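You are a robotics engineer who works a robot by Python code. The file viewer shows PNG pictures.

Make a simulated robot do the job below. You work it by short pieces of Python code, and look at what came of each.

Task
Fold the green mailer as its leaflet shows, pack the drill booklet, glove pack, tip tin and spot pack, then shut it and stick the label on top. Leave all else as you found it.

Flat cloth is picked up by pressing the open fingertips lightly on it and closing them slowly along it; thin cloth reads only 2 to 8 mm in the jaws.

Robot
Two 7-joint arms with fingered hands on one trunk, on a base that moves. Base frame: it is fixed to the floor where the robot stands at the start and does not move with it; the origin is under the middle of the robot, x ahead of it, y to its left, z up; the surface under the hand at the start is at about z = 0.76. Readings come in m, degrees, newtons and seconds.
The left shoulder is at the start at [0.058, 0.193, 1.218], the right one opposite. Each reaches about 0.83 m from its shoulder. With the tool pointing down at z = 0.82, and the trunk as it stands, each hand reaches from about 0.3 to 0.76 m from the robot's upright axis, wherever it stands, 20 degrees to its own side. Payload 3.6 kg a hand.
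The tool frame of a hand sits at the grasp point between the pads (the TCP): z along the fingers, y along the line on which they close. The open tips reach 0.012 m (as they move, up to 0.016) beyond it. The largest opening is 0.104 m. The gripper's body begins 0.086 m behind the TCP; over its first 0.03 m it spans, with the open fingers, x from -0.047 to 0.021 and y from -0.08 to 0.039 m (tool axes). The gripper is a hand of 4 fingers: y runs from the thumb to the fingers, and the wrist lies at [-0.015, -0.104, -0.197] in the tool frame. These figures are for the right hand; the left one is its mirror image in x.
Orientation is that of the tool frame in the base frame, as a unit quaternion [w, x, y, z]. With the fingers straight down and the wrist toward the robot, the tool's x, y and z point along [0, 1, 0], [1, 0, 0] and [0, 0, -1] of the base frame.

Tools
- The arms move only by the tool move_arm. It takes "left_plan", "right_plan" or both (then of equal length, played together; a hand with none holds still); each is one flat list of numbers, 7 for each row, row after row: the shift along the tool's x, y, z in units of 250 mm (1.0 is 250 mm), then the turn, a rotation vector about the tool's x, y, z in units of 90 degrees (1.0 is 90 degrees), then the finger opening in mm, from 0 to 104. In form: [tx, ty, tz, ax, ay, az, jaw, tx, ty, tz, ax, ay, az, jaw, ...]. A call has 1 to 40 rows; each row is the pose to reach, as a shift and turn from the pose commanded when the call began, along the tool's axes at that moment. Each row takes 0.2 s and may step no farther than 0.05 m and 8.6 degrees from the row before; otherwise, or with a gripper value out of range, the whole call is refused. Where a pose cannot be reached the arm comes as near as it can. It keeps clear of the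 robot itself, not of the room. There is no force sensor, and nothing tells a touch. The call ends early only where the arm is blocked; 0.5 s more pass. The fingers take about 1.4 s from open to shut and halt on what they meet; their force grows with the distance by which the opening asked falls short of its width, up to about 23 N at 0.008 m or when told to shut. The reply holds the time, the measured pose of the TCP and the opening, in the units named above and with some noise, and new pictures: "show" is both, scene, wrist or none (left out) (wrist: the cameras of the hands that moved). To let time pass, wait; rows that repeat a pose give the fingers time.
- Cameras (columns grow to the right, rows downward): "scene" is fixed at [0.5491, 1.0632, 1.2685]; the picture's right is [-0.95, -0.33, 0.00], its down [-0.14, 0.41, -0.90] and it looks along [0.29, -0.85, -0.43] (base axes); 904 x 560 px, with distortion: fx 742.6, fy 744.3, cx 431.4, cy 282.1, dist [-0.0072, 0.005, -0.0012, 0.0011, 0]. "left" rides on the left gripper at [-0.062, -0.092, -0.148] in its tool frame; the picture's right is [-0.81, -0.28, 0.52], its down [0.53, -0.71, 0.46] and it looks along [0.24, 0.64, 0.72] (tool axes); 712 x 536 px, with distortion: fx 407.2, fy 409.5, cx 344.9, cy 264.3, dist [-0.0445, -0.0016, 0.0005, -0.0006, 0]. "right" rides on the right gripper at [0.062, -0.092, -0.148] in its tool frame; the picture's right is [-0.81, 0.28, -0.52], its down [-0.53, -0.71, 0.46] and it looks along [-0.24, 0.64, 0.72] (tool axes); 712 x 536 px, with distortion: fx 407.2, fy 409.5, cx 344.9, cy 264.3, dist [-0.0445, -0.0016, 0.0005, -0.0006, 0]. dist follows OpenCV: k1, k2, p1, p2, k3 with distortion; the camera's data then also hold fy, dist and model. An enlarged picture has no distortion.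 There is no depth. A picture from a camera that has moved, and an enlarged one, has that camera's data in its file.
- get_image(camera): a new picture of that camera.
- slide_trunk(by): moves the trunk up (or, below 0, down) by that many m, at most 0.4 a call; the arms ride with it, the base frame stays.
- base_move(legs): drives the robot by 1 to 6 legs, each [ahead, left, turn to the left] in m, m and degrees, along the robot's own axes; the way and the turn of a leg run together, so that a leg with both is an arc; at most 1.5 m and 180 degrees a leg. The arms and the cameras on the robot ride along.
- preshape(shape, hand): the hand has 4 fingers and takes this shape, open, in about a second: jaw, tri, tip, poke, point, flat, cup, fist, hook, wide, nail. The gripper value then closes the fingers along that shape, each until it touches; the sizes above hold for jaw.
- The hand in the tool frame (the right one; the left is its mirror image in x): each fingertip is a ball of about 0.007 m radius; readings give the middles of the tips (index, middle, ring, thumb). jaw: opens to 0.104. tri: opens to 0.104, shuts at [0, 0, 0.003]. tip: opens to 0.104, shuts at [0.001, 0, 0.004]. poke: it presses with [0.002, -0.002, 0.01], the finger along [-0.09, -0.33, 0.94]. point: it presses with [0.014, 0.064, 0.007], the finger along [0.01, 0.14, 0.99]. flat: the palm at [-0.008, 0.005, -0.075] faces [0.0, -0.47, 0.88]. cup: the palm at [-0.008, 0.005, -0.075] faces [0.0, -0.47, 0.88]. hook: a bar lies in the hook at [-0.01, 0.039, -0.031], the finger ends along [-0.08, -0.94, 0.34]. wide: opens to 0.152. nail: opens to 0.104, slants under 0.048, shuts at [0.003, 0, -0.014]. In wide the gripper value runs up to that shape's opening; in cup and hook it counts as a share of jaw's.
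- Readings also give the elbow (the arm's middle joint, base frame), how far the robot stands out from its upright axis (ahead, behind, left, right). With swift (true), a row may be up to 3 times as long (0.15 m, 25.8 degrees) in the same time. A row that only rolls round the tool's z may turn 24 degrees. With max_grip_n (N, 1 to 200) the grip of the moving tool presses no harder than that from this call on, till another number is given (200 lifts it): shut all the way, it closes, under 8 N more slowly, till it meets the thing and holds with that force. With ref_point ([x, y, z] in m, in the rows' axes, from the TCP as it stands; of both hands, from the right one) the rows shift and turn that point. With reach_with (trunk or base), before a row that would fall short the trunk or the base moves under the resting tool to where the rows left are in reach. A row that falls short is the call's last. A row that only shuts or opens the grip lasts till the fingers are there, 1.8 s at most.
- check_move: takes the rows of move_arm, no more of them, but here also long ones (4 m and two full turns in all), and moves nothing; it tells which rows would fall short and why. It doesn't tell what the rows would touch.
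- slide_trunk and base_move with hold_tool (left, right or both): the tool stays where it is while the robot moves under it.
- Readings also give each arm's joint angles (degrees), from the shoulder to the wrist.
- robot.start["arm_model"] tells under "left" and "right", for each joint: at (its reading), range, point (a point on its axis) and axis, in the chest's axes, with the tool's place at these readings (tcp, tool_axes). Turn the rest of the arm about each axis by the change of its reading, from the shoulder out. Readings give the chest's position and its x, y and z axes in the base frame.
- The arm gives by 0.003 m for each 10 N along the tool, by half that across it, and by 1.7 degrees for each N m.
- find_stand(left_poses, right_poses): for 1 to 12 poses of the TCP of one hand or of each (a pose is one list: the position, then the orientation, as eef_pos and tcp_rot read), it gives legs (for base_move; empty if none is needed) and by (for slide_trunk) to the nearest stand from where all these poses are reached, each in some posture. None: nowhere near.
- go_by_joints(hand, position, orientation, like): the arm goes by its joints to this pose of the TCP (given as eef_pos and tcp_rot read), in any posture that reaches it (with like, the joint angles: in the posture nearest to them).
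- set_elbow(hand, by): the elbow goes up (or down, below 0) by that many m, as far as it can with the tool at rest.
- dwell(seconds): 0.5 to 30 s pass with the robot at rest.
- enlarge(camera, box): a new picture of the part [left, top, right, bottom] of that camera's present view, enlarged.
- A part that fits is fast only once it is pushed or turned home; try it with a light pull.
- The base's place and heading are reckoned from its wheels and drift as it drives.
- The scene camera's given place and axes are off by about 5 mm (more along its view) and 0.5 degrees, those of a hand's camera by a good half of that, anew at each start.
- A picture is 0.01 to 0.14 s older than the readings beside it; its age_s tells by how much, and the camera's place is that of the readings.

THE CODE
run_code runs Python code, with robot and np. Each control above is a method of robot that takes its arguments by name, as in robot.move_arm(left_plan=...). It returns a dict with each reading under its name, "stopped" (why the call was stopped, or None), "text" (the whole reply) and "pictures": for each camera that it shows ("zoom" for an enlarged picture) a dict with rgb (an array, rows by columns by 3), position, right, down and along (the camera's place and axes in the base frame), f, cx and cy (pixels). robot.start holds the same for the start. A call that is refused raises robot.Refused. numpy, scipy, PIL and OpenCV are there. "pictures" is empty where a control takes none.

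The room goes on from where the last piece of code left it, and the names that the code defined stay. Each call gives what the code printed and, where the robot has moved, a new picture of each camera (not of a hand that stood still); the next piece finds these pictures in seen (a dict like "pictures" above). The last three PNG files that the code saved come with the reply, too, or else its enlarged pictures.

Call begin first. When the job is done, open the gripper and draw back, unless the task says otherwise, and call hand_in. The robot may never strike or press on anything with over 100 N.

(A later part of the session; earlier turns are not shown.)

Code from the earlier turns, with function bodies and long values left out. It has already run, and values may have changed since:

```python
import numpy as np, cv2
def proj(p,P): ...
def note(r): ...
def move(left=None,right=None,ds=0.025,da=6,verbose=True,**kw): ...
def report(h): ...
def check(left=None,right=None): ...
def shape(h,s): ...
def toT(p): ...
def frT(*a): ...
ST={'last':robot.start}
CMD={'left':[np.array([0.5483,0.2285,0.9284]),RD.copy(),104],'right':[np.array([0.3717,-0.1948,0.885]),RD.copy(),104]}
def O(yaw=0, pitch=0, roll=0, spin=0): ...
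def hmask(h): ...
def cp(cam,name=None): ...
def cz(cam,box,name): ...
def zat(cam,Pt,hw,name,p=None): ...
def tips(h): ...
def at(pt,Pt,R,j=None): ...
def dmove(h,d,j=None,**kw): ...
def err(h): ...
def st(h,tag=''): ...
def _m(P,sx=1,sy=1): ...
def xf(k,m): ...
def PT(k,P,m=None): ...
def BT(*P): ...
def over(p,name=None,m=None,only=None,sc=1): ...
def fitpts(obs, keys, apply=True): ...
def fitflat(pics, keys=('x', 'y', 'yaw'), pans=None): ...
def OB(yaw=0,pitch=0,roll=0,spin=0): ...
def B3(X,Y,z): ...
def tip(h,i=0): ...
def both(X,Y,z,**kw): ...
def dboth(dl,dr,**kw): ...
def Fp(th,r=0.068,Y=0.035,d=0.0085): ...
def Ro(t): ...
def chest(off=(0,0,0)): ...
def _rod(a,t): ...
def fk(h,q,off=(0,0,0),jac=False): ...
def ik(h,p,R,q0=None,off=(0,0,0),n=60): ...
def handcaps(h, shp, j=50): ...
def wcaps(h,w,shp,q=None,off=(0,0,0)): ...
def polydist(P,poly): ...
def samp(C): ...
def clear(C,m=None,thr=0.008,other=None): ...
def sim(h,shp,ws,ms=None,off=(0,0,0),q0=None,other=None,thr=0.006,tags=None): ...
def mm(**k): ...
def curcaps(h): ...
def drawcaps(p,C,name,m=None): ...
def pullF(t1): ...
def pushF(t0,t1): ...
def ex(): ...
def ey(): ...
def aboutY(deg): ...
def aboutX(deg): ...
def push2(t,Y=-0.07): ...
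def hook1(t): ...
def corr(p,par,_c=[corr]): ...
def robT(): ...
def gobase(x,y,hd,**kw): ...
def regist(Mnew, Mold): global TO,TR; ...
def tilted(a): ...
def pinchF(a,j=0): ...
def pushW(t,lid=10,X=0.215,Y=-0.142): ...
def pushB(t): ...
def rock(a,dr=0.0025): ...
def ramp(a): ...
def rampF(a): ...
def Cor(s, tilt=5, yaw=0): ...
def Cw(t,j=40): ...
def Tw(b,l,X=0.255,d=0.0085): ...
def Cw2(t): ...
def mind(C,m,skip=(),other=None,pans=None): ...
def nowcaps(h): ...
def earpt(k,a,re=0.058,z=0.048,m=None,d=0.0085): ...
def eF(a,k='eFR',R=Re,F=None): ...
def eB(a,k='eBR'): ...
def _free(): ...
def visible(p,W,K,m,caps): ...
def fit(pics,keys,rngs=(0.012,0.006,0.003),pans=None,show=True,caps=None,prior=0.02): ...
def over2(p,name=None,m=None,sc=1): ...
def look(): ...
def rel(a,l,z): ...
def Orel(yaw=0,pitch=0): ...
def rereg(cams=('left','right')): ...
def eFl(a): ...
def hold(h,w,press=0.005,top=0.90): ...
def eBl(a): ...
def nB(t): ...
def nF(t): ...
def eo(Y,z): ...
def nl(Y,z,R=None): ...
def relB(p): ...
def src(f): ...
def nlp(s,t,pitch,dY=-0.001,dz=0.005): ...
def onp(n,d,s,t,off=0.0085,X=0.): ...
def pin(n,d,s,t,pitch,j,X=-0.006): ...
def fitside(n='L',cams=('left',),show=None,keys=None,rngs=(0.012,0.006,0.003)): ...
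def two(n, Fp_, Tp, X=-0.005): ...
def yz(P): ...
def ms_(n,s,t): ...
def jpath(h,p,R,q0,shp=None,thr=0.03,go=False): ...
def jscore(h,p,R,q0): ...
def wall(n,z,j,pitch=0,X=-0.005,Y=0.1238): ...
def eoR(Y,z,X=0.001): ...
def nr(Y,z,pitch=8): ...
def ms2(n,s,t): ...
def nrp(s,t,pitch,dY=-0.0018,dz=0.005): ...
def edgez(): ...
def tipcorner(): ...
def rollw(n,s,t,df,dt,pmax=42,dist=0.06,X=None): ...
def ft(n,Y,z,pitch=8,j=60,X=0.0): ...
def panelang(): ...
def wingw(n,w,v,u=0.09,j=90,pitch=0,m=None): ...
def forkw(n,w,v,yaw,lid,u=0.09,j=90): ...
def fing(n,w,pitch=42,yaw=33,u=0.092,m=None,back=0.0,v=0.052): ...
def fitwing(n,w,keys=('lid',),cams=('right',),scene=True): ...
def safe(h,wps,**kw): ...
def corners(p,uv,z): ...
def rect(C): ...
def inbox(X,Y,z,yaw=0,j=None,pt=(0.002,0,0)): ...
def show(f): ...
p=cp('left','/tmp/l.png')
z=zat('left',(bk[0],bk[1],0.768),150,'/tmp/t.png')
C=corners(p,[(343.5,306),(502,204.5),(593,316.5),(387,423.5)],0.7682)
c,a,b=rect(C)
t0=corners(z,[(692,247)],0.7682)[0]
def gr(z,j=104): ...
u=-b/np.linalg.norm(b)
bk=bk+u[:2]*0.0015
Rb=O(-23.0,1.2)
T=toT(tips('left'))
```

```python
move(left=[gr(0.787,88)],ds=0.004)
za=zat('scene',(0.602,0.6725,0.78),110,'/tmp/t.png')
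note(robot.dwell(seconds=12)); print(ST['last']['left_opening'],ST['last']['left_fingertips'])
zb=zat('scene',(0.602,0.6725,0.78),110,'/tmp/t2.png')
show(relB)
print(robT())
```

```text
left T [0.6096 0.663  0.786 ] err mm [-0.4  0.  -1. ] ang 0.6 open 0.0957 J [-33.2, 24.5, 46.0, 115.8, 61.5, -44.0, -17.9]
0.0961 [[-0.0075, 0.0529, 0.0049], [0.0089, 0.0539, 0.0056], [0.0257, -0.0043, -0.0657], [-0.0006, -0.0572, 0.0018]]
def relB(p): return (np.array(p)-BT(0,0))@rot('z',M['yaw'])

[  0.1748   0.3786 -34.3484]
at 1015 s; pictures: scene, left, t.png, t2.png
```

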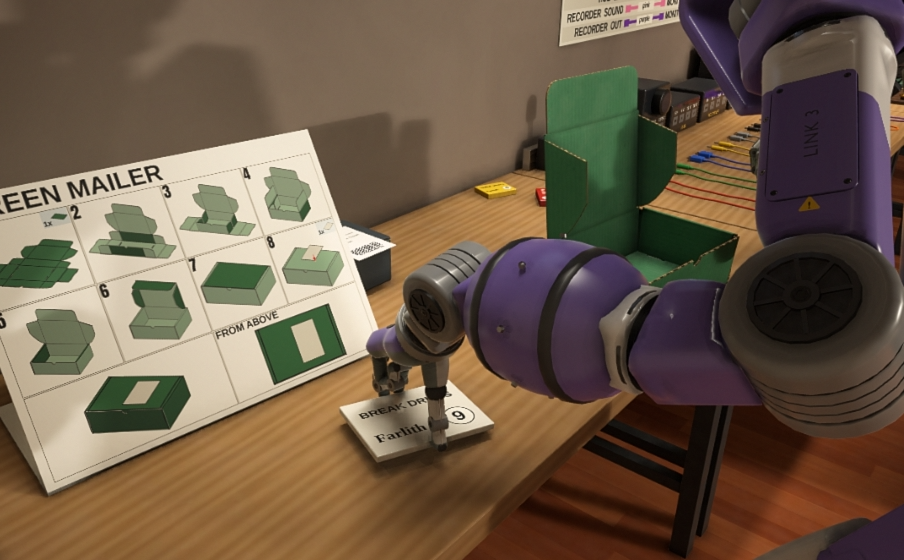

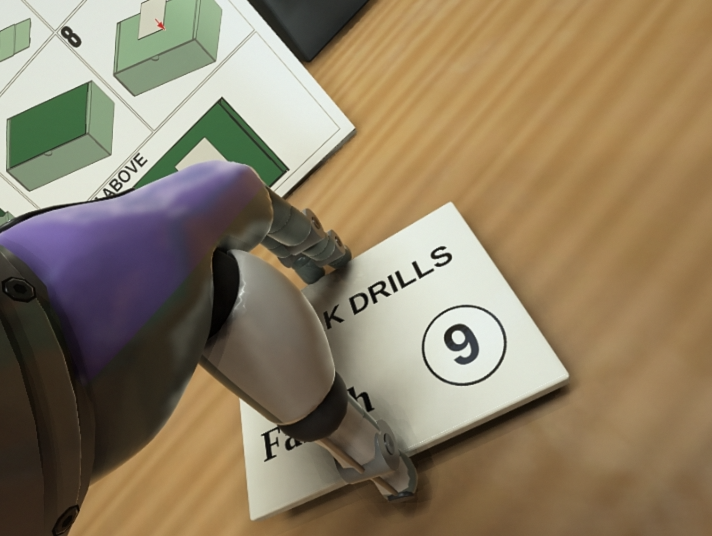

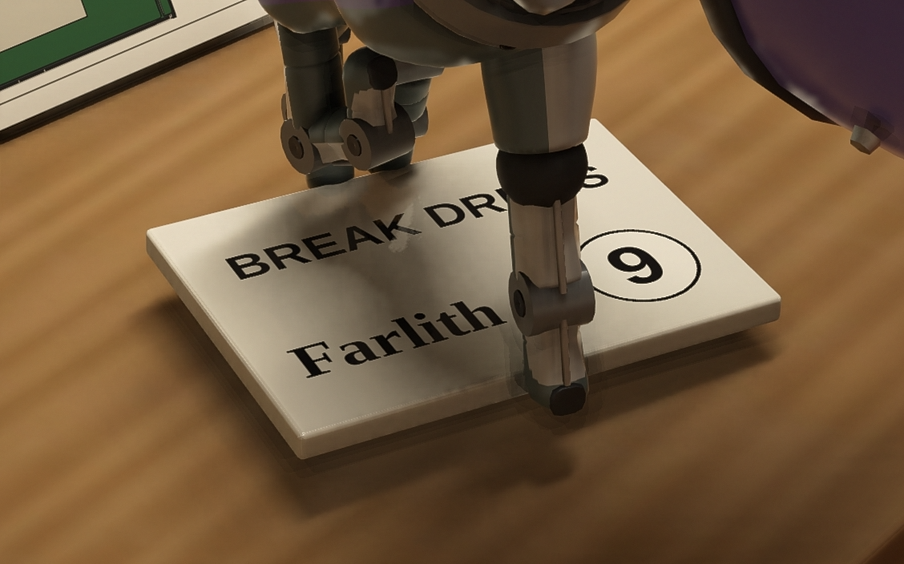

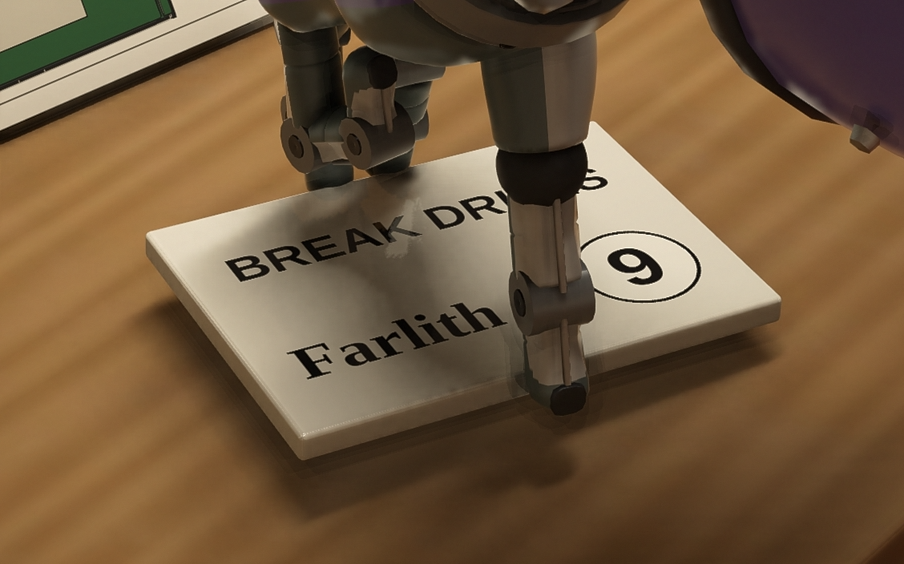

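```python
def inb(X,Y,z,yaw=0,j=None,pitch=1.2): return at((0,0,0),B3(X,Y,z),OB(yaw,pitch),j)
ws=[gr(0.787,88),inb(-0.06,0.30,0.80,0,88),inb(-0.065,0.27,0.872,0,88),inb(-0.065,0.12,0.872,0,88),inb(-0.06,0.03,0.872,0,88),inb(0.003,0.02,0.872,0,88),inb(0.003,0.03,0.83,0,88),inb(0.003,0.03,0.776,0,88)]
ws=[(w[0],w[1],98) for w in ws]
for off in [(-0.08,0,0),(-0.11,0,0)]:
    print(off); sim('left','tri',ws,off=off,thr=0.015)
```

```text
(-0.08, 0, 0)
0 ok [-24  37  42 104  63 -45 -15] {'table:th': 14}
1 ok [ -8  17  21 132  12 -69  23] {}
2 IK 12mm [ -4  28  17 143  13 -85  35] {}
3 ok [  19   15  -16  138  -14 -101   39] {}
4 ok [  26   -3  -23  126  -29 -100   34] {}
5 ok [ 35  -4 -16 116 -25 -96  31] {}
6 ok [ 31  -1 -16 112 -23 -89  35] {}
7 ok [ 29   1 -18 105 -22 -80  41] {'base:f0': 3, 'base:th': 0, 'base:f1': 3, 'B:f0': 14, 'B:f1': 14, 'table:f0': 5, 'table:th': 3, 'table:f1': 5}
(-0.11, 0, 0)
0 ok [-20  41  40  99  64 -45 -15] {'table:th': 14}
1 ok [ -5  24  19 128  14 -69  26] {}
2 ok [  1  28  18 140  15 -86  31] {}
3 ok [  23   17  -14  134   -9 -100   40] {}
4 ok [  31    1  -21  123  -24 -100   36] {}
5 ok [ 39  -1 -15 111 -20 -95  33] {}
6 ok [ 35   2 -15 108 -19 -88  36] {}
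7 ok [ 33   4 -17 101 -19 -79  41] {'base:f0': 3, 'base:th': 0, 'base:f1': 3, 'B:f0': 14, 'B:f1': 14, 'table:f0': 5, 'table:th': 3, 'table:f1': 5}
at 1015 s; pictures: none, as the robot has not moved
```

```python
c0=robT(); keep=list(CMD['left'])
gobase(c0[0]-0.12,c0[1],c0[2],hold_tool='left')
print(toT(CMD['left'][0]),toT(keep[0]),ST['last']['left_opening'],ST['last']['left_joint angles'])
ws=[inb(-0.06,0.30,0.80,0,88),inb(-0.065,0.27,0.872,0,88),inb(-0.065,0.12,0.872,0,88),inb(-0.06,0.03,0.872,0,88),inb(0.003,0.02,0.872,0,88),inb(0.003,0.03,0.83,0,88),inb(0.003,0.03,0.776,0,88)]
check(left=ws)
```

```text
base [  0.0535   0.3755 -34.3484] None
[0.604  0.6648 0.7871] [0.6099 0.6629 0.787 ] 0.0961 [-16.5, 41.4, 39.3, 97.3, 62.9, -46.9, -15.1]
every row is in reach
left fingertips at the last pose, as now bent (base frame): [[0.645, -0.006, 0.772], [0.654, 0.009, 0.772], [0.61, 0.051, 0.842], [0.552, 0.054, 0.773]]
at 1017 s; pictures: scene, right, left
```

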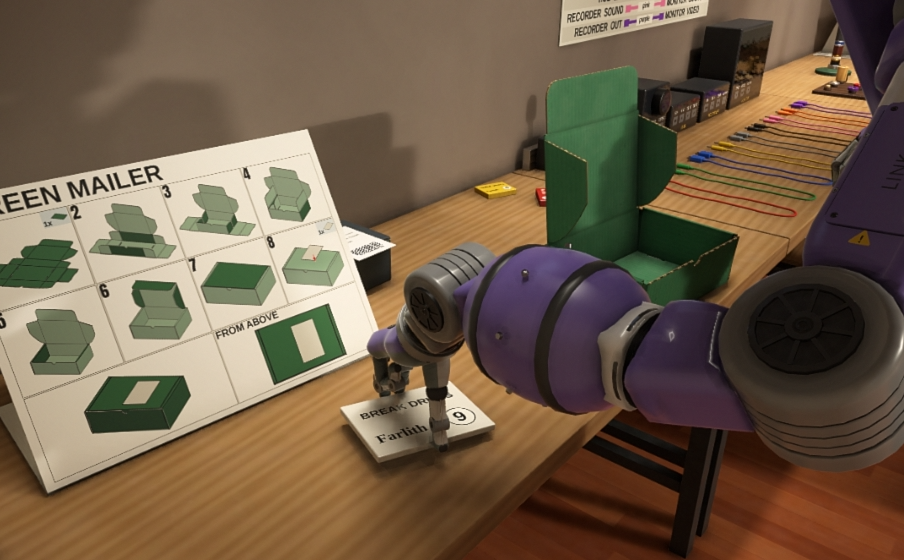

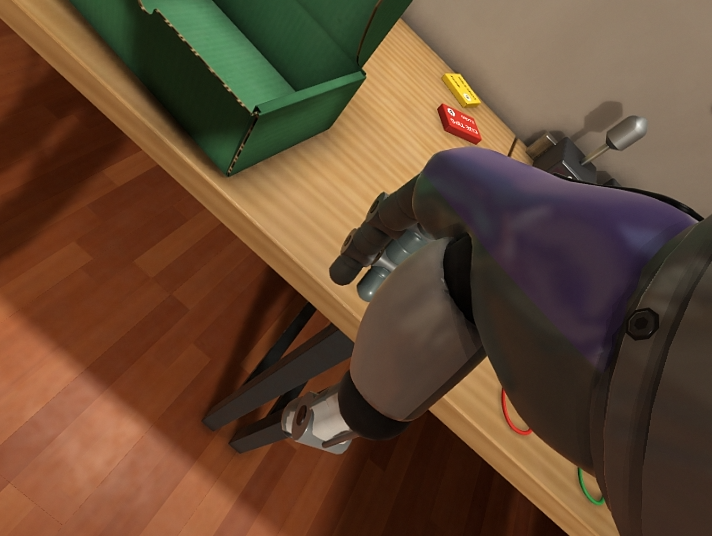

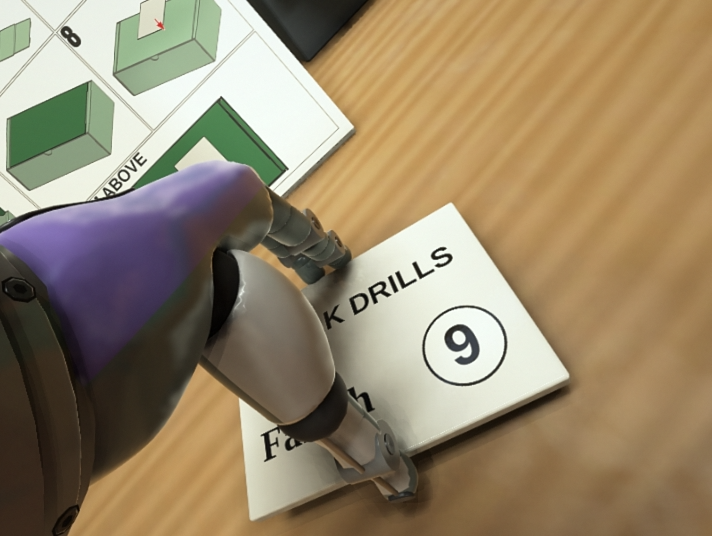

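```python
move(left=[inb(-0.06,0.30,0.80,0,88),inb(-0.065,0.27,0.872,0,88)],ds=0.025,da=4)
P=rereg()
over2(P['left'],'/tmp/l.png'); over2(P['right'],'/tmp/r.png')
print(robT())
```

```text
left T [0.5473 0.4584 0.8727] err mm [2.4 0.8 0.7] ang 0.4 open 0.0961 J [4.6, 26.2, 18.6, 136.8, 15.7, -86.2, 27.9]
fit {'x': 0.5612, 'y': 0.1786, 'yaw': -9.9} med 0.38 {'F': 69, 'wL': 12, 'sL': 94, 'wR': 16, 'sR': 95}
drift -0.9396103245267184 -1.8407187518432733 0.09244674330666136
[  0.0549   0.3782 -34.4408]
at 1021 s; pictures: scene, left, l.png, r.png
```

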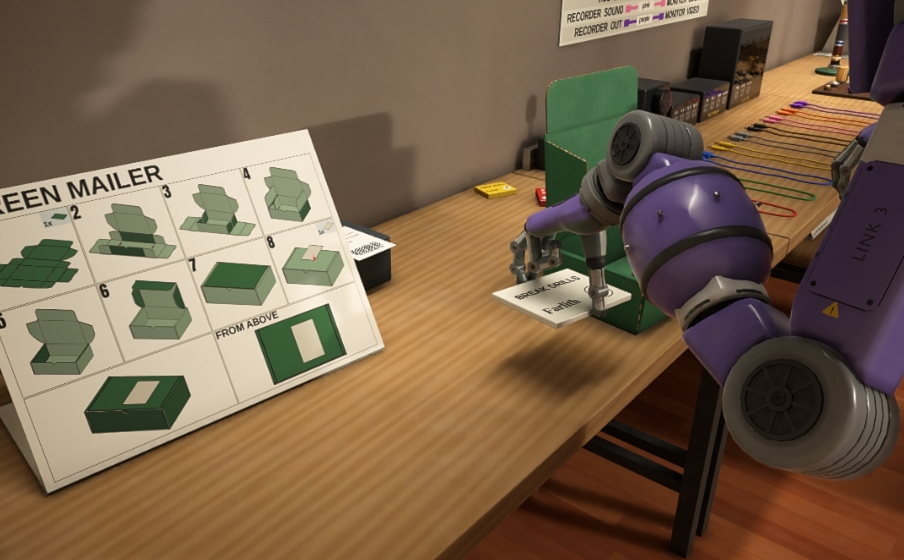

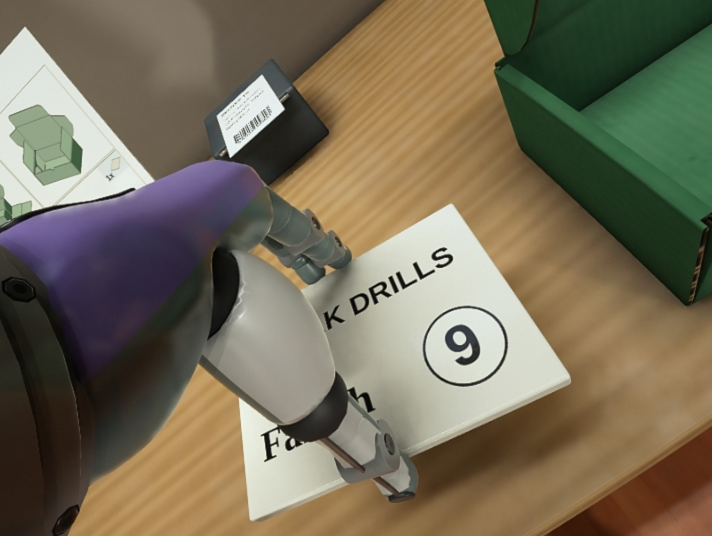

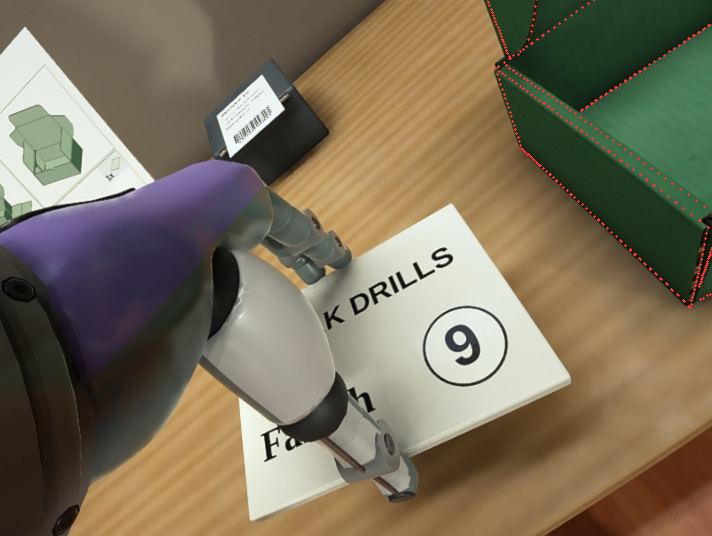

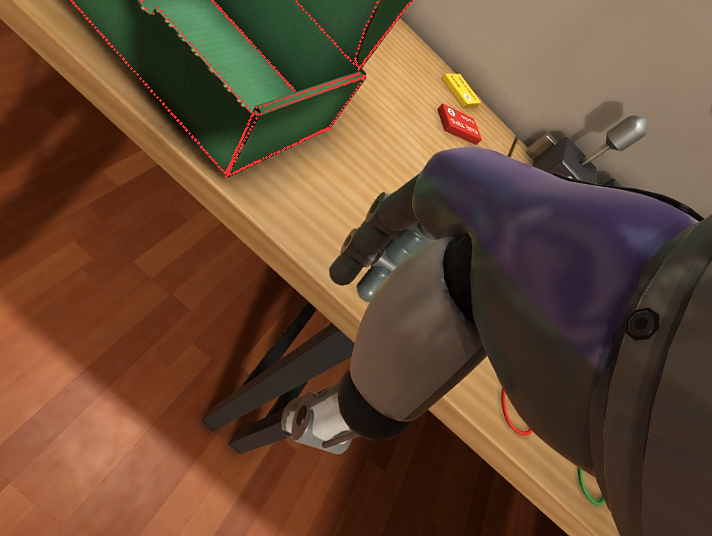

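```python
safe('left',[inb(-0.065,0.12,0.872,0,88),inb(-0.06,0.025,0.872,0,88),inb(0.002,0.02,0.872,0,88),inb(0.002,0.027,0.83,0,88),inb(0.002,0.027,0.795,0,88)],ds=0.02,da=4)
print(relB(toT(tips('left'))))
```

```text
left T [0.5702 0.2067 0.7935] err mm [ 1.4  0.  -1.5] ang 0.1 open 0.096 J [39.4, 12.6, -25.9, 100.3, -11.2, -84.1, 50.1]
[[ 0.0564  0.0198  0.0275]
 [ 0.0574  0.0362  0.0268]
 [-0.0024  0.0531  0.0967]
 [-0.0538  0.0266  0.0281]]
at 1026 s; pictures: scene, left
```

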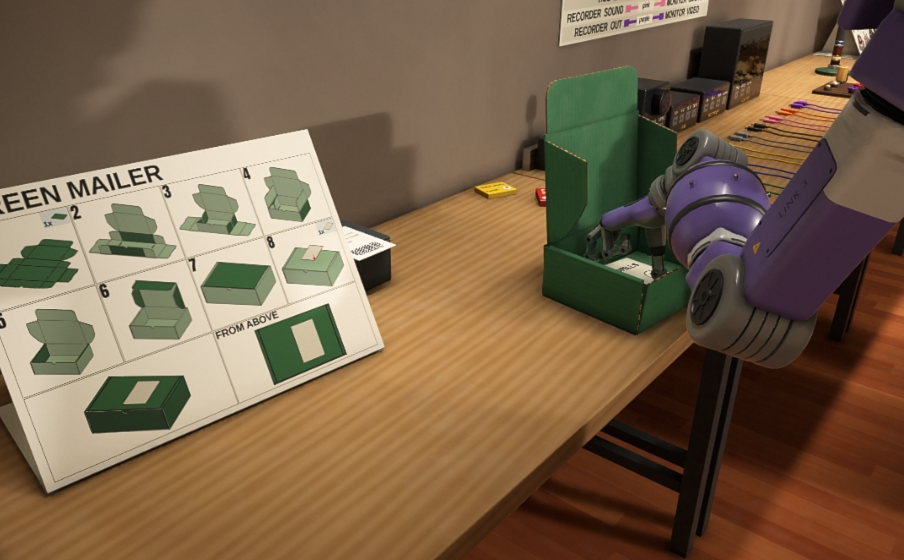

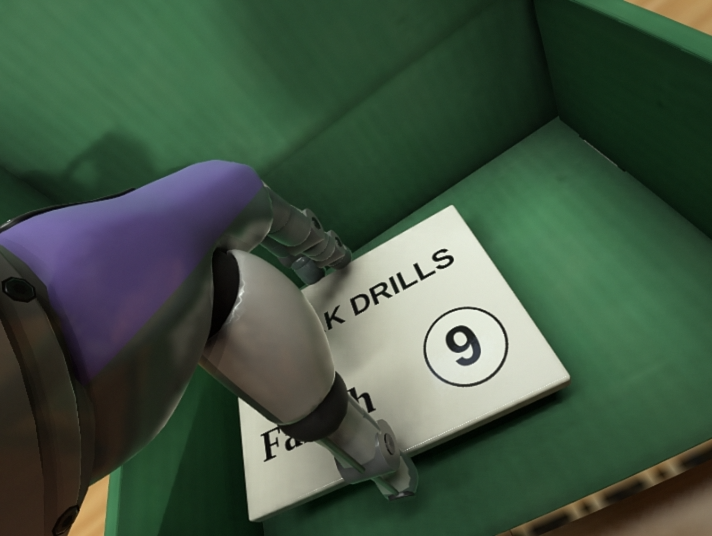

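```python
move(left=[inb(0.002,0.027,0.7765,0,88)],ds=0.006)
move(left=[inb(0.002,0.027,0.7755,0,104)],verbose=False)
move(left=[inb(0.002,0.027,0.7755,0,104)])
move(left=[inb(0.002,0.027,0.80,0,104)],ds=0.008,verbose=False)
move(left=[inb(0.0,0.027,0.875,0,104),inb(-0.065,0.04,0.885,0,80)],ds=0.02)
```

```text
left T [0.5716 0.2066 0.777 ] err mm [ 2.8 -0.   0.5] ang 0.2 open 0.096 J [38.6, 12.3, -26.2, 97.6, -12.0, -81.0, 51.1]
left T [0.5709 0.2058 0.7747] err mm [ 2.1 -0.9 -0.8] ang 0.2 open 0.1027 J [38.5, 12.3, -26.2, 97.4, -12.1, -80.7, 51.2]
left T [0.506  0.2306 0.885 ] err mm [ 1.  -0.5  0. ] ang 0.2 open 0.0881 J [37.6, 13.4, -27.8, 124.0, -12.4, -105.9, 47.7]
at 1031 s; pictures: scene, left
```

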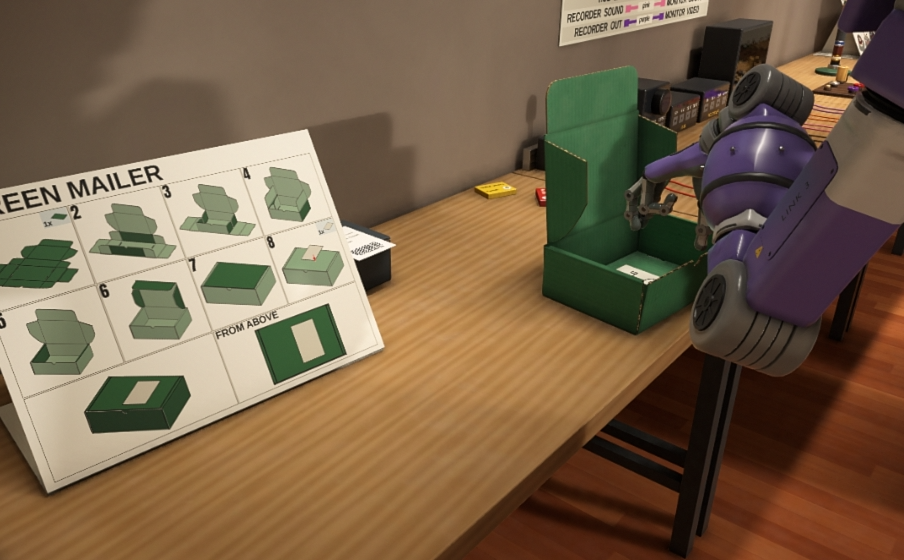

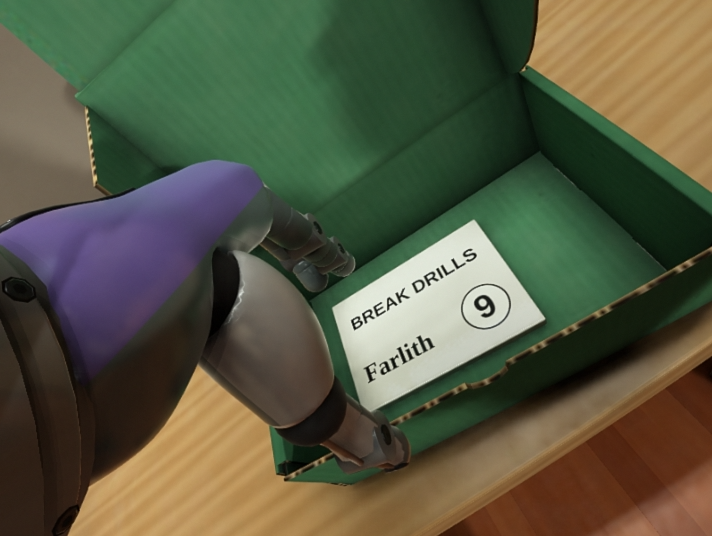

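```python
safe('left',[inb(-0.08,0.12,0.885,0,80),inb(-0.07,0.30,0.885,0,80),(frT(0.52,0.60,0.92),O(-15),80)])
shape('left','jaw')
print(ST['last']['text'][-900:])
print(toT([0.5491,1.0632,1.2685]))
safe('right',[(rel(0.42,-0.26,0.92),Orel(10),60)])
```

```text
left T [0.5212 0.6    0.9184] err mm [ 1.2 -0.  -1.6] ang 0.2 open 0.0809 J [-23.4, 31.7, 55.9, 137.6, 50.7, -74.4, 13.8]
left jaw 0.0971 [[-0.0058, 0.0591, 0.0025], [0.0119, 0.0595, 0.0044], [0.0275, 0.0486, 0.0021], [-0.0001, -0.059, 0.0017]] None
[-0.002, 0.88, 0.475, 0.001]
left_opening: 0.0971
left_shape: jaw
left_fingertips: [[-0.0058, 0.0591, 0.0025], [0.0119, 0.0595, 0.0044], [0.0275, 0.0486, 0.0021], [-0.0001, -0.059, 0.0017]]
left_joint angles: [-23.3, 31.8, 55.7, 137.6, 50.5, -74.5, 14.1]
left_elbow: [0.3949, 0.6697, 1.0283]
right_eef_pos: [0.2674, -0.1426, 0.8991]
right_tcp_rot: [0.0, 0.758, 0.652, 0.0]
right_opening: 0.06
right_shape: jaw
right_fingertips: [[0.0059, 0.0375, 0.0037], [-0.0111, 0.0375, 0.0043], [-0.0276, 0.0377, 0.0], [-0.0004, -0.0384, 0.003]]
right_joint angles: [39.0, 47.8, -15.1, 116.1, 62.3, -74.1, -12.9]
right_elbow: [-0.0851, -0.0174, 1.0139]
trunk travel left (down, up): [-0.444, 0.092]
robot x, y, heading: [0.1644, 0.3491, -52.9]
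stands out: [0.527, 0.26, 0.506, 0.497]
chest position: [0.187, 0.3158, 1.222]
chest axes: [[0.5506, -0.7298, -0.4053], [0.7983, 0.6023, 0.0], [0.2441, -0.3235, 0.9142]]
[0.1937 1.1774 1.2685]
right T [ 0.2544 -0.0759  0.92  ] err mm [ 0.2 -2.1  0. ] ang 0.1 open 0.06 J [24.6, 50.0, -2.8, 132.3, 41.6, -80.7, 24.2]
at 1038 s; pictures: scene, right, left
```

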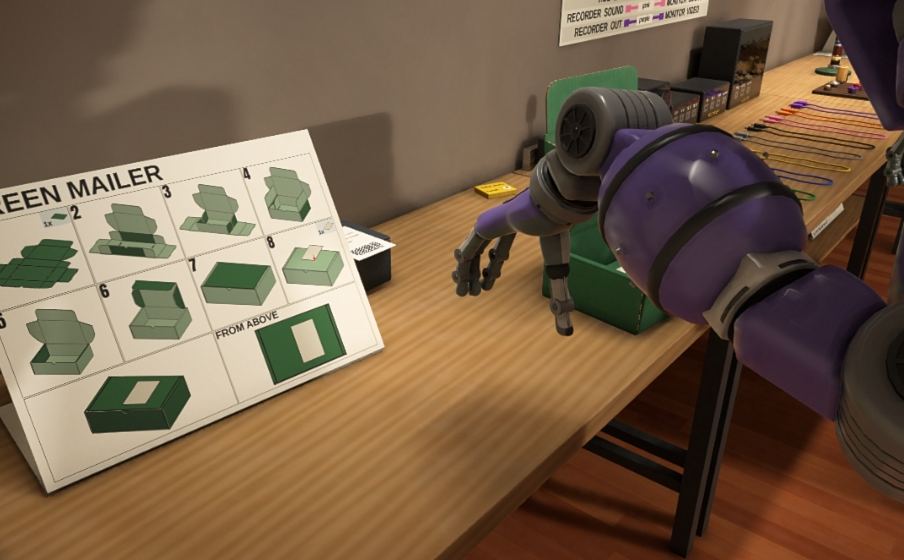

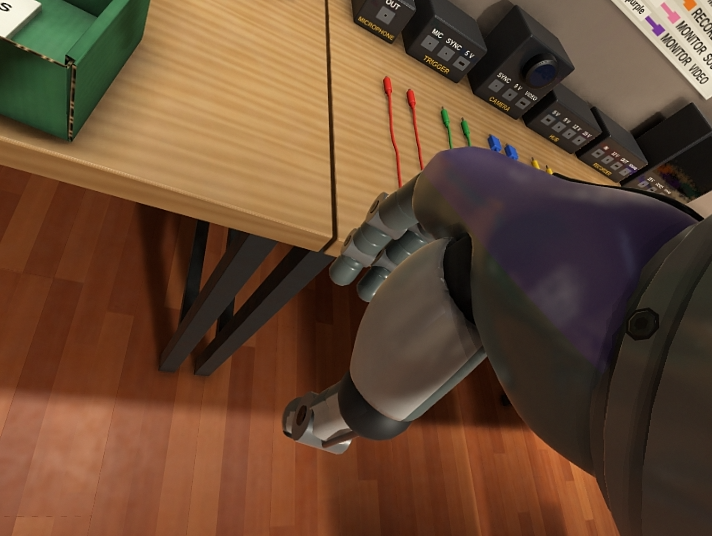

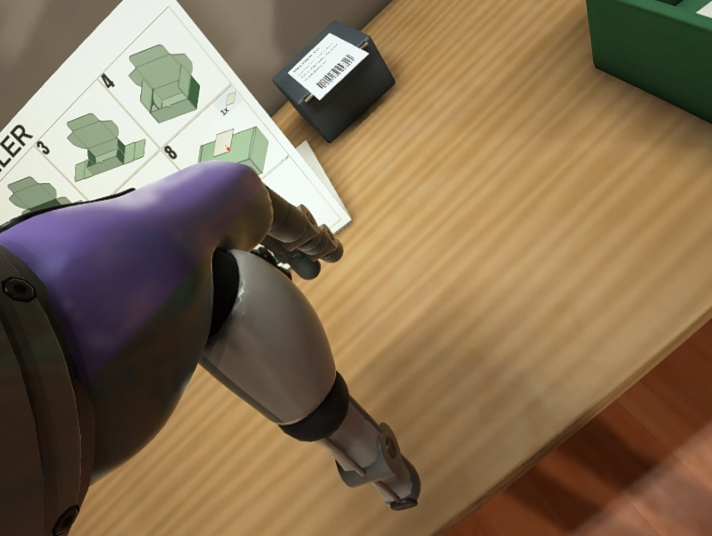

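```python
gobase(0.0,0.66,robT()[2])
safe('left',[(rel(0.44,0.22,0.92),Orel(-5),80)])
gobase(0.0,0.66,15)
P=look()
```

```text
base [  0.0021   0.6709 -34.3408] None
left T [0.4894 0.6036 0.9212] err mm [-0.1 -0.7  1.2] ang 0.5 open 0.0856 J [34.8, 44.6, -14.1, 131.6, 32.7, -88.0, 32.4]
base [-0.0029  0.654  16.3592] None
at 1047 s; pictures: scene, right, left
```

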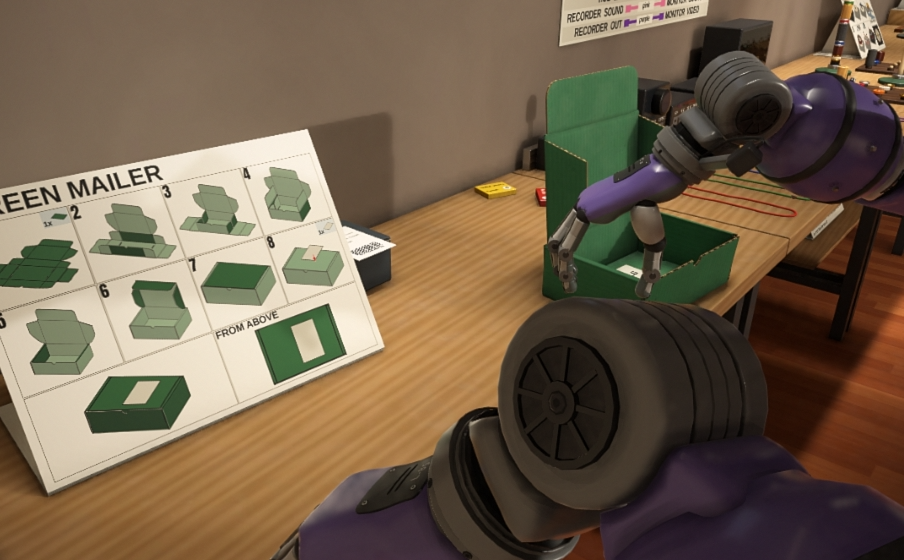

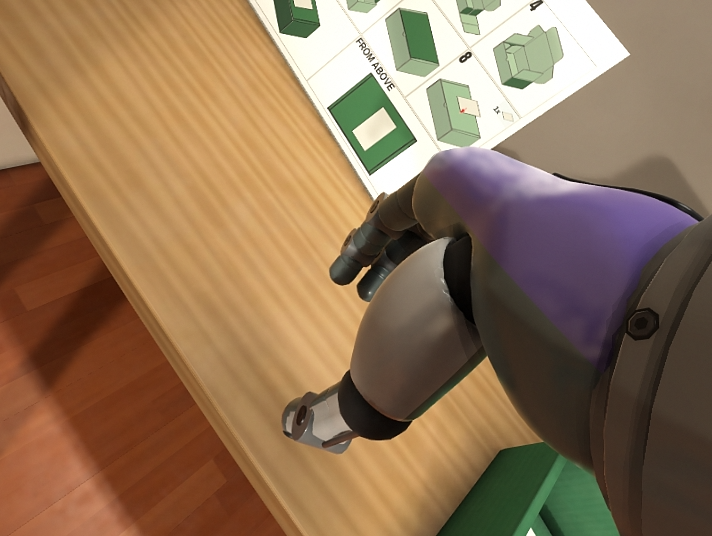

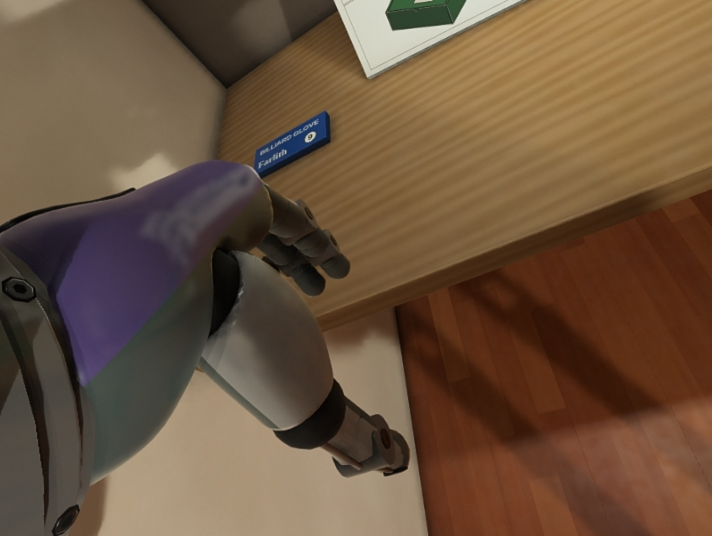

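```python
zl=cz('right',[300,40,480,190],'/tmp/leaf.png')
zg=cz('left',[230,90,350,190],'/tmp/g.png')
print(corners(P['left'],[(226,88),(395,307)],0.7612),corners(P['left'],[(395,307)],0.0))
print(corners(P['left'],[(368,78)],0.7612))
```

```text
[[1.1025 1.2957 0.7612]
 [0.4621 1.0282 0.7612]] [[0.9146 1.3016 0.    ]]
[[0.8275 0.9964 0.7612]]
at 1047 s; pictures: leaf.png, g.png
```

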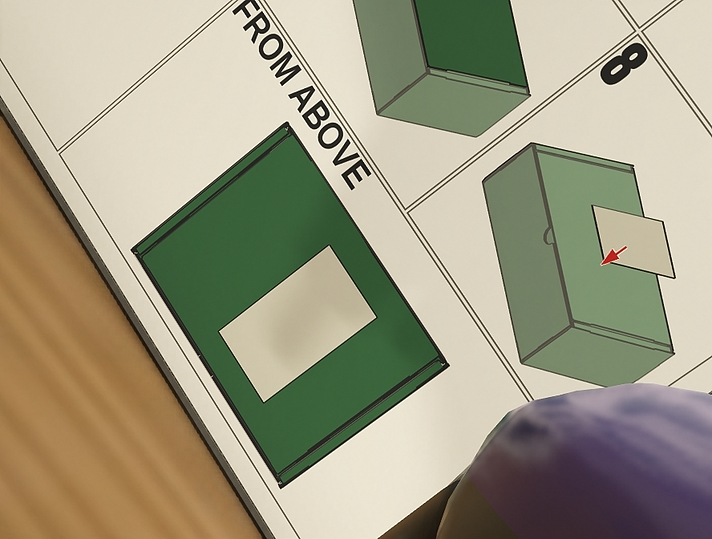

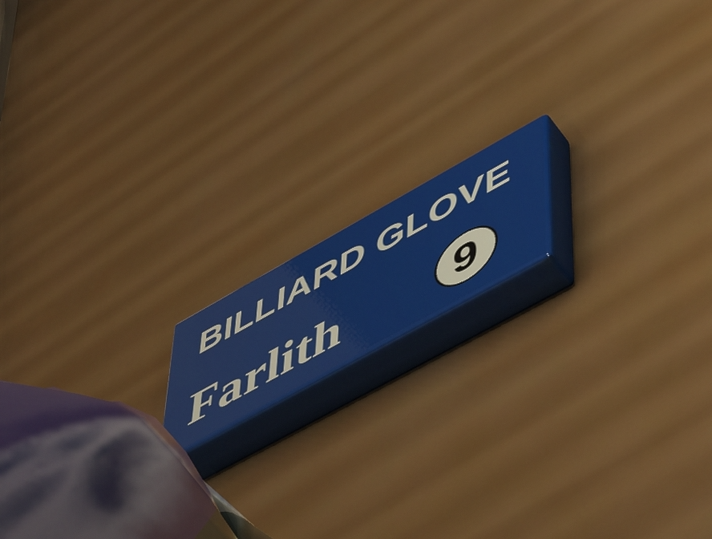

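```python
src=np.float32([(287,123),(447,365),(281,487),(132,249)]); dst=np.float32([(0.0832,0.1274),(0.0832,-0.1274),(-0.0832,-0.1274),(-0.0832,0.1274)])
Hh=cv2.getPerspectiveTransform(src,dst)
L=cv2.perspectiveTransform(np.float32([[(330,245),(376,318),(264,403),(219,332)]]),Hh)[0]; print(L,L.mean(0))
b0=corners(zg,[(574,287)],0.7612)[0]
for th in (0.012,0.014,0.016,0.018,0.02): print(th,proj(zg,frT(b0+[0,0,th])))
C=corners(zg,[(175,325),(549,115),(549,254)],0.778); print(C, np.linalg.norm(C[1]-C[0]),np.linalg.norm(C[2]-C[1]),np.degrees(np.arctan2(*(C[1]-C[2])[[1,0]])),(C[0]+C[2])/2)
```

```text
[[ 0.058   0.0171]
 [ 0.0568 -0.0585]
 [-0.0578 -0.0588]
 [-0.0579  0.0167]] [-0.0002 -0.0209]
0.012 [[547.7325 254.6194]]
0.014 [[543.3149 249.1108]]
0.016 [[538.8736 243.5728]]
0.018 [[534.4085 238.005 ]]
0.02 [[529.9194 232.4073]]
[[0.7945 1.189  0.778 ]
 [0.7834 1.062  0.778 ]
 [0.7287 1.0673 0.778 ]] 0.12746297932725642 0.054917426931686525 -5.557050525445495 [0.7616 1.1282 0.778 ]
at 1047 s; pictures: none, as the robot has not moved
```

```python
print(ST['last']['stands out'],toT(ST['last']['left_elbow']))
safe('right',[(rel(0.37,-0.27,0.92),Orel(5),60)])
gobase(0.14,0.74,robT()[2])
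print(ST['last']['stands out'],toT(ST['last']['left_elbow']))
safe('left',[(frT(0.68,1.13,0.88),O(5),85)])
print(ST['last']['stands out'],toT(ST['last']['left_elbow']))
P=look()
```

```text
[0.514, 0.26, 0.484, 0.509] [0.0076 1.0796 0.9963]
right T [0.4272 0.4999 0.9215] err mm [-0.9  0.7  1.5] ang 0.2 open 0.06 J [8.7, 50.9, 8.7, 142.4, 39.1, -81.3, 29.8]
base [ 0.143   0.7425 16.4592] None
[0.515, 0.26, 0.484, 0.516] [0.1529 1.1651 0.997 ]
left T [0.6785 1.1307 0.8803] err mm [-1.5  0.7  0.3] ang 0.4 open 0.0851 J [62.1, 29.3, -26.2, 83.2, 34.8, -71.1, 8.3]
[0.698, 0.26, 0.408, 0.516] [0.2906 1.1314 1.0122]
at 1052 s; pictures: scene, right, left
```

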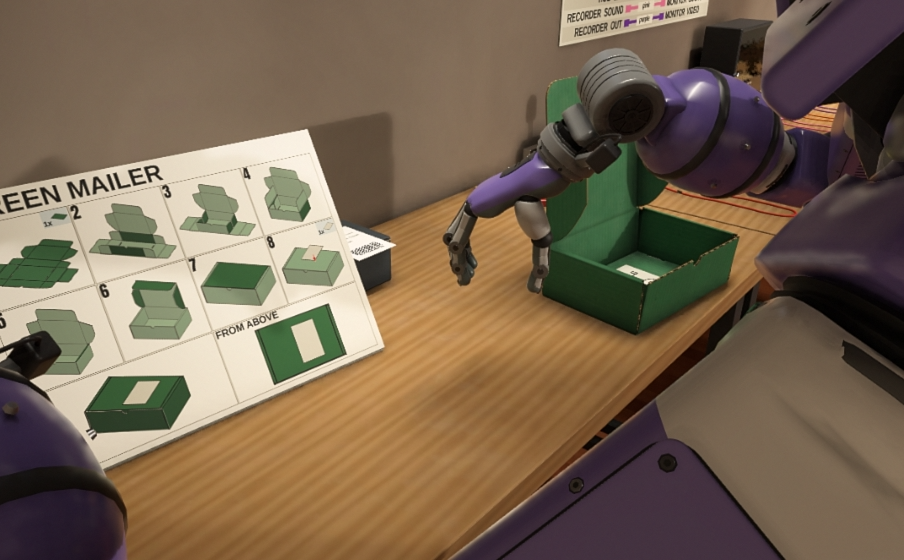

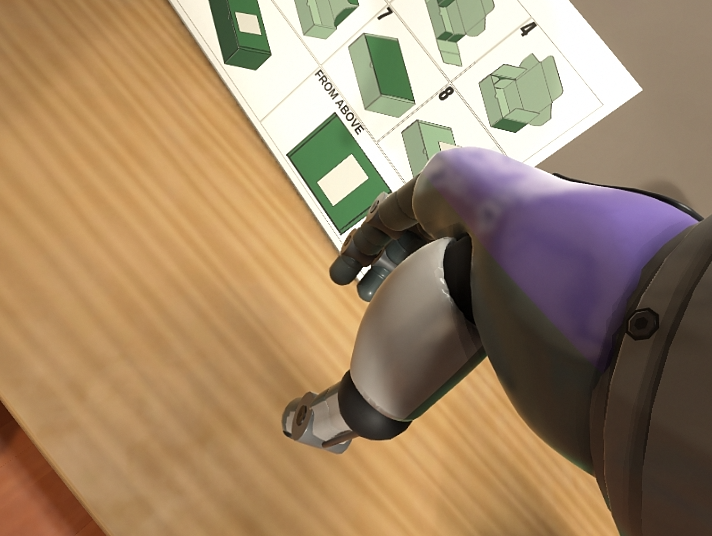

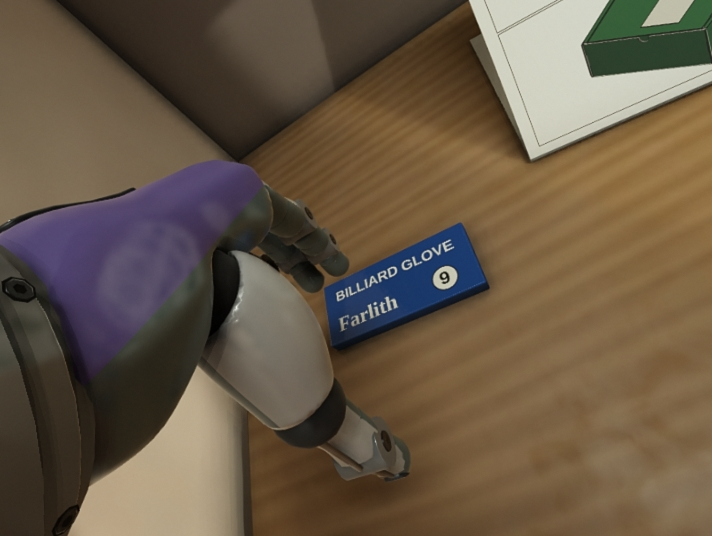

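```python
zg=cz('left',[310,205,510,355],'/tmp/g.png')
print(corners(P['left'],[(243,160),(246,430),(252,530)],0.7612))
```

```text
[[1.0897 1.2835 0.7612]
 [0.7181 1.3024 0.7612]
 [0.643  1.3024 0.7612]]
at 1052 s; pictures: g.png
```

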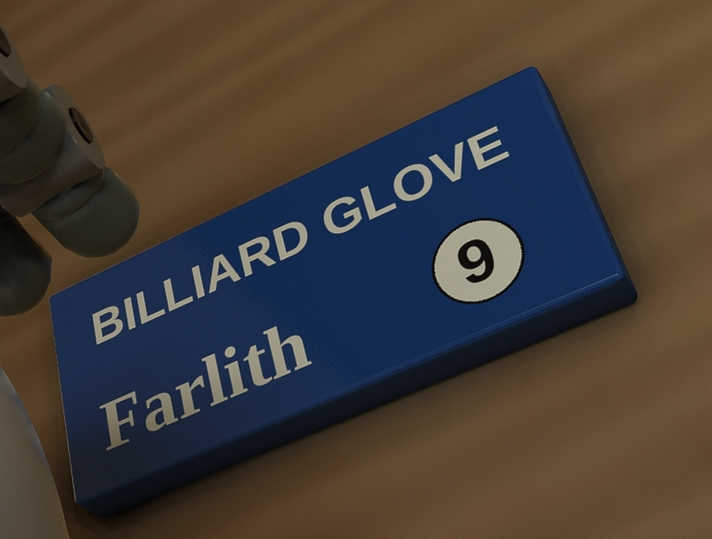

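```python
b0=corners(zg,[(639,299)],0.7612)[0]
for th in (0.010,0.012,0.014): print(th,proj(zg,frT(b0+[0,0,th])))
C=corners(zg,[(49,296),(535,65),(623,277),(74,504)],0.7732); c,a,b=rect(C)
bk=c[:2]; gy=np.degrees(np.arctan2(a[1],a[0]))+90; Rb=O(gy,0.5); print(gy)
def gr(z,j=85): return at((0.003,0,0),(bk[0],bk[1],z),Rb,j)
shape('left','tri')
check(left=[gr(0.83),gr(0.772)])
safe('left',[gr(0.83,80),gr(0.795,80)])
print(toT(ST['last']['left_elbow']))
```

```text
0.01 [[625.5349 277.4938]]
0.012 [[622.731  273.0741]]
0.014 [[619.8981 268.6087]]
centre [0.7694 1.1328 0.7732] len 0.1283 dir -94.6 wid 0.0567 dir 175.0
-4.625236146732348
left tri 0.0996 [[-0.0092, 0.0576, 0.0028], [0.009, 0.0585, 0.0038], [0.0254, -0.007, -0.0528], [-0.0004, -0.0597, 0.0024]] None
left hand would fall short: row 2 (row 2: the arm is stretched; short by 0.015 m and 0.0 degrees; the last pose is in reach with the trunk moved by -0.1 m; with reach_with the robot looks for a place from which the rows are in reach)
left fingertips at the last pose, as now bent (base frame): [[1.128, 0.806, 0.77], [1.136, 0.822, 0.769], [1.081, 0.863, 0.826], [1.024, 0.86, 0.77]]
left T [0.7669 1.1322 0.7938] err mm [-2.3  2.3 -1.2] ang 0.4 open 0.0834 J [82.8, 10.3, -27.6, 21.7, 47.2, -43.7, -30.2]
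[0.4024 1.0628 1.076 ]
at 1055 s; pictures: scene, left
```

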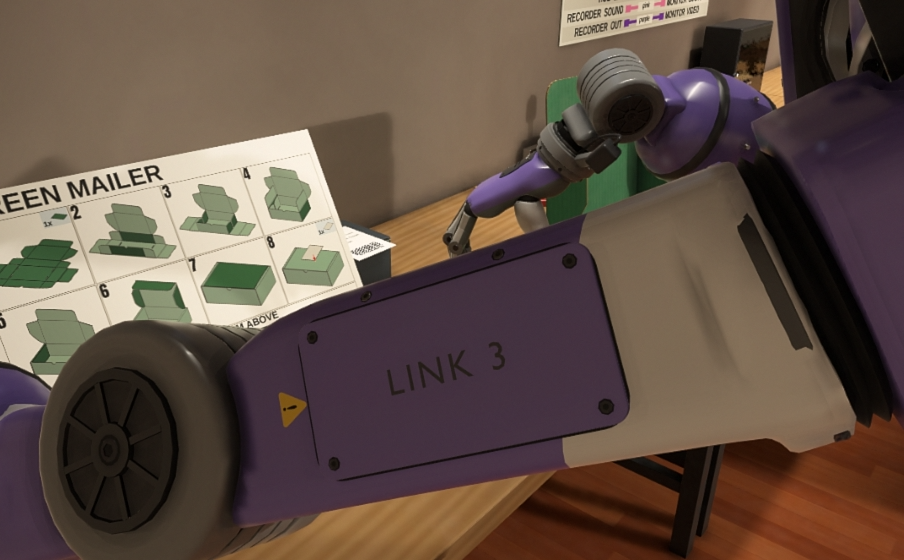

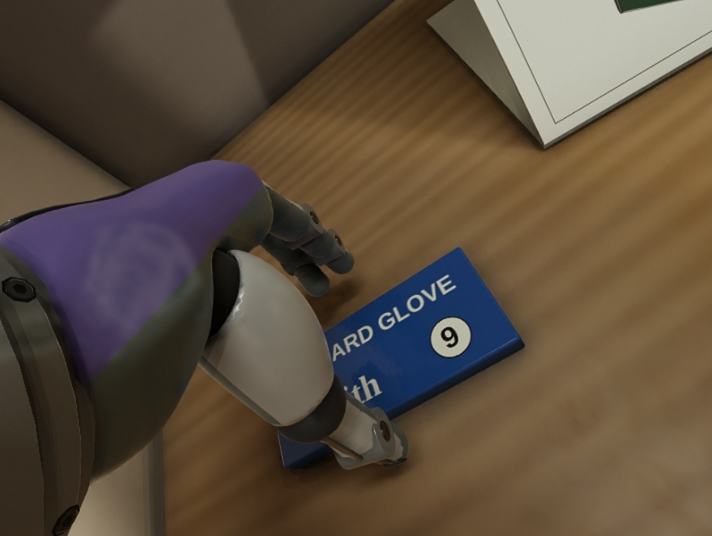

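```python
move(left=[gr(0.85,80)],verbose=False)
gobase(0.178,0.765,robT()[2],hold_tool='left')
safe('left',[at((0,0,0),(bk[0]-0.03,bk[1]+0.03,0.85),Rb,80)])
zg=zat('left',(bk[0],bk[1],0.772),130,'/tmp/g.png')
check(left=[gr(0.83),gr(0.768)])
```

```text
base [ 0.1784  0.7627 16.4592] None
left T [0.7393 1.1612 0.8502] err mm [-0.1 -1.6  0.2] ang 0.4 open 0.0811 J [66.2, 26.0, -26.5, 67.7, 42.7, -62.7, -10.2]
every row is in reach
left fingertips at the last pose, as now bent (base frame): [[1.12, 0.81, 0.765], [1.127, 0.825, 0.765], [1.083, 0.861, 0.823], [1.036, 0.854, 0.765]]
at 1058 s; pictures: scene, right, left, g.png
```

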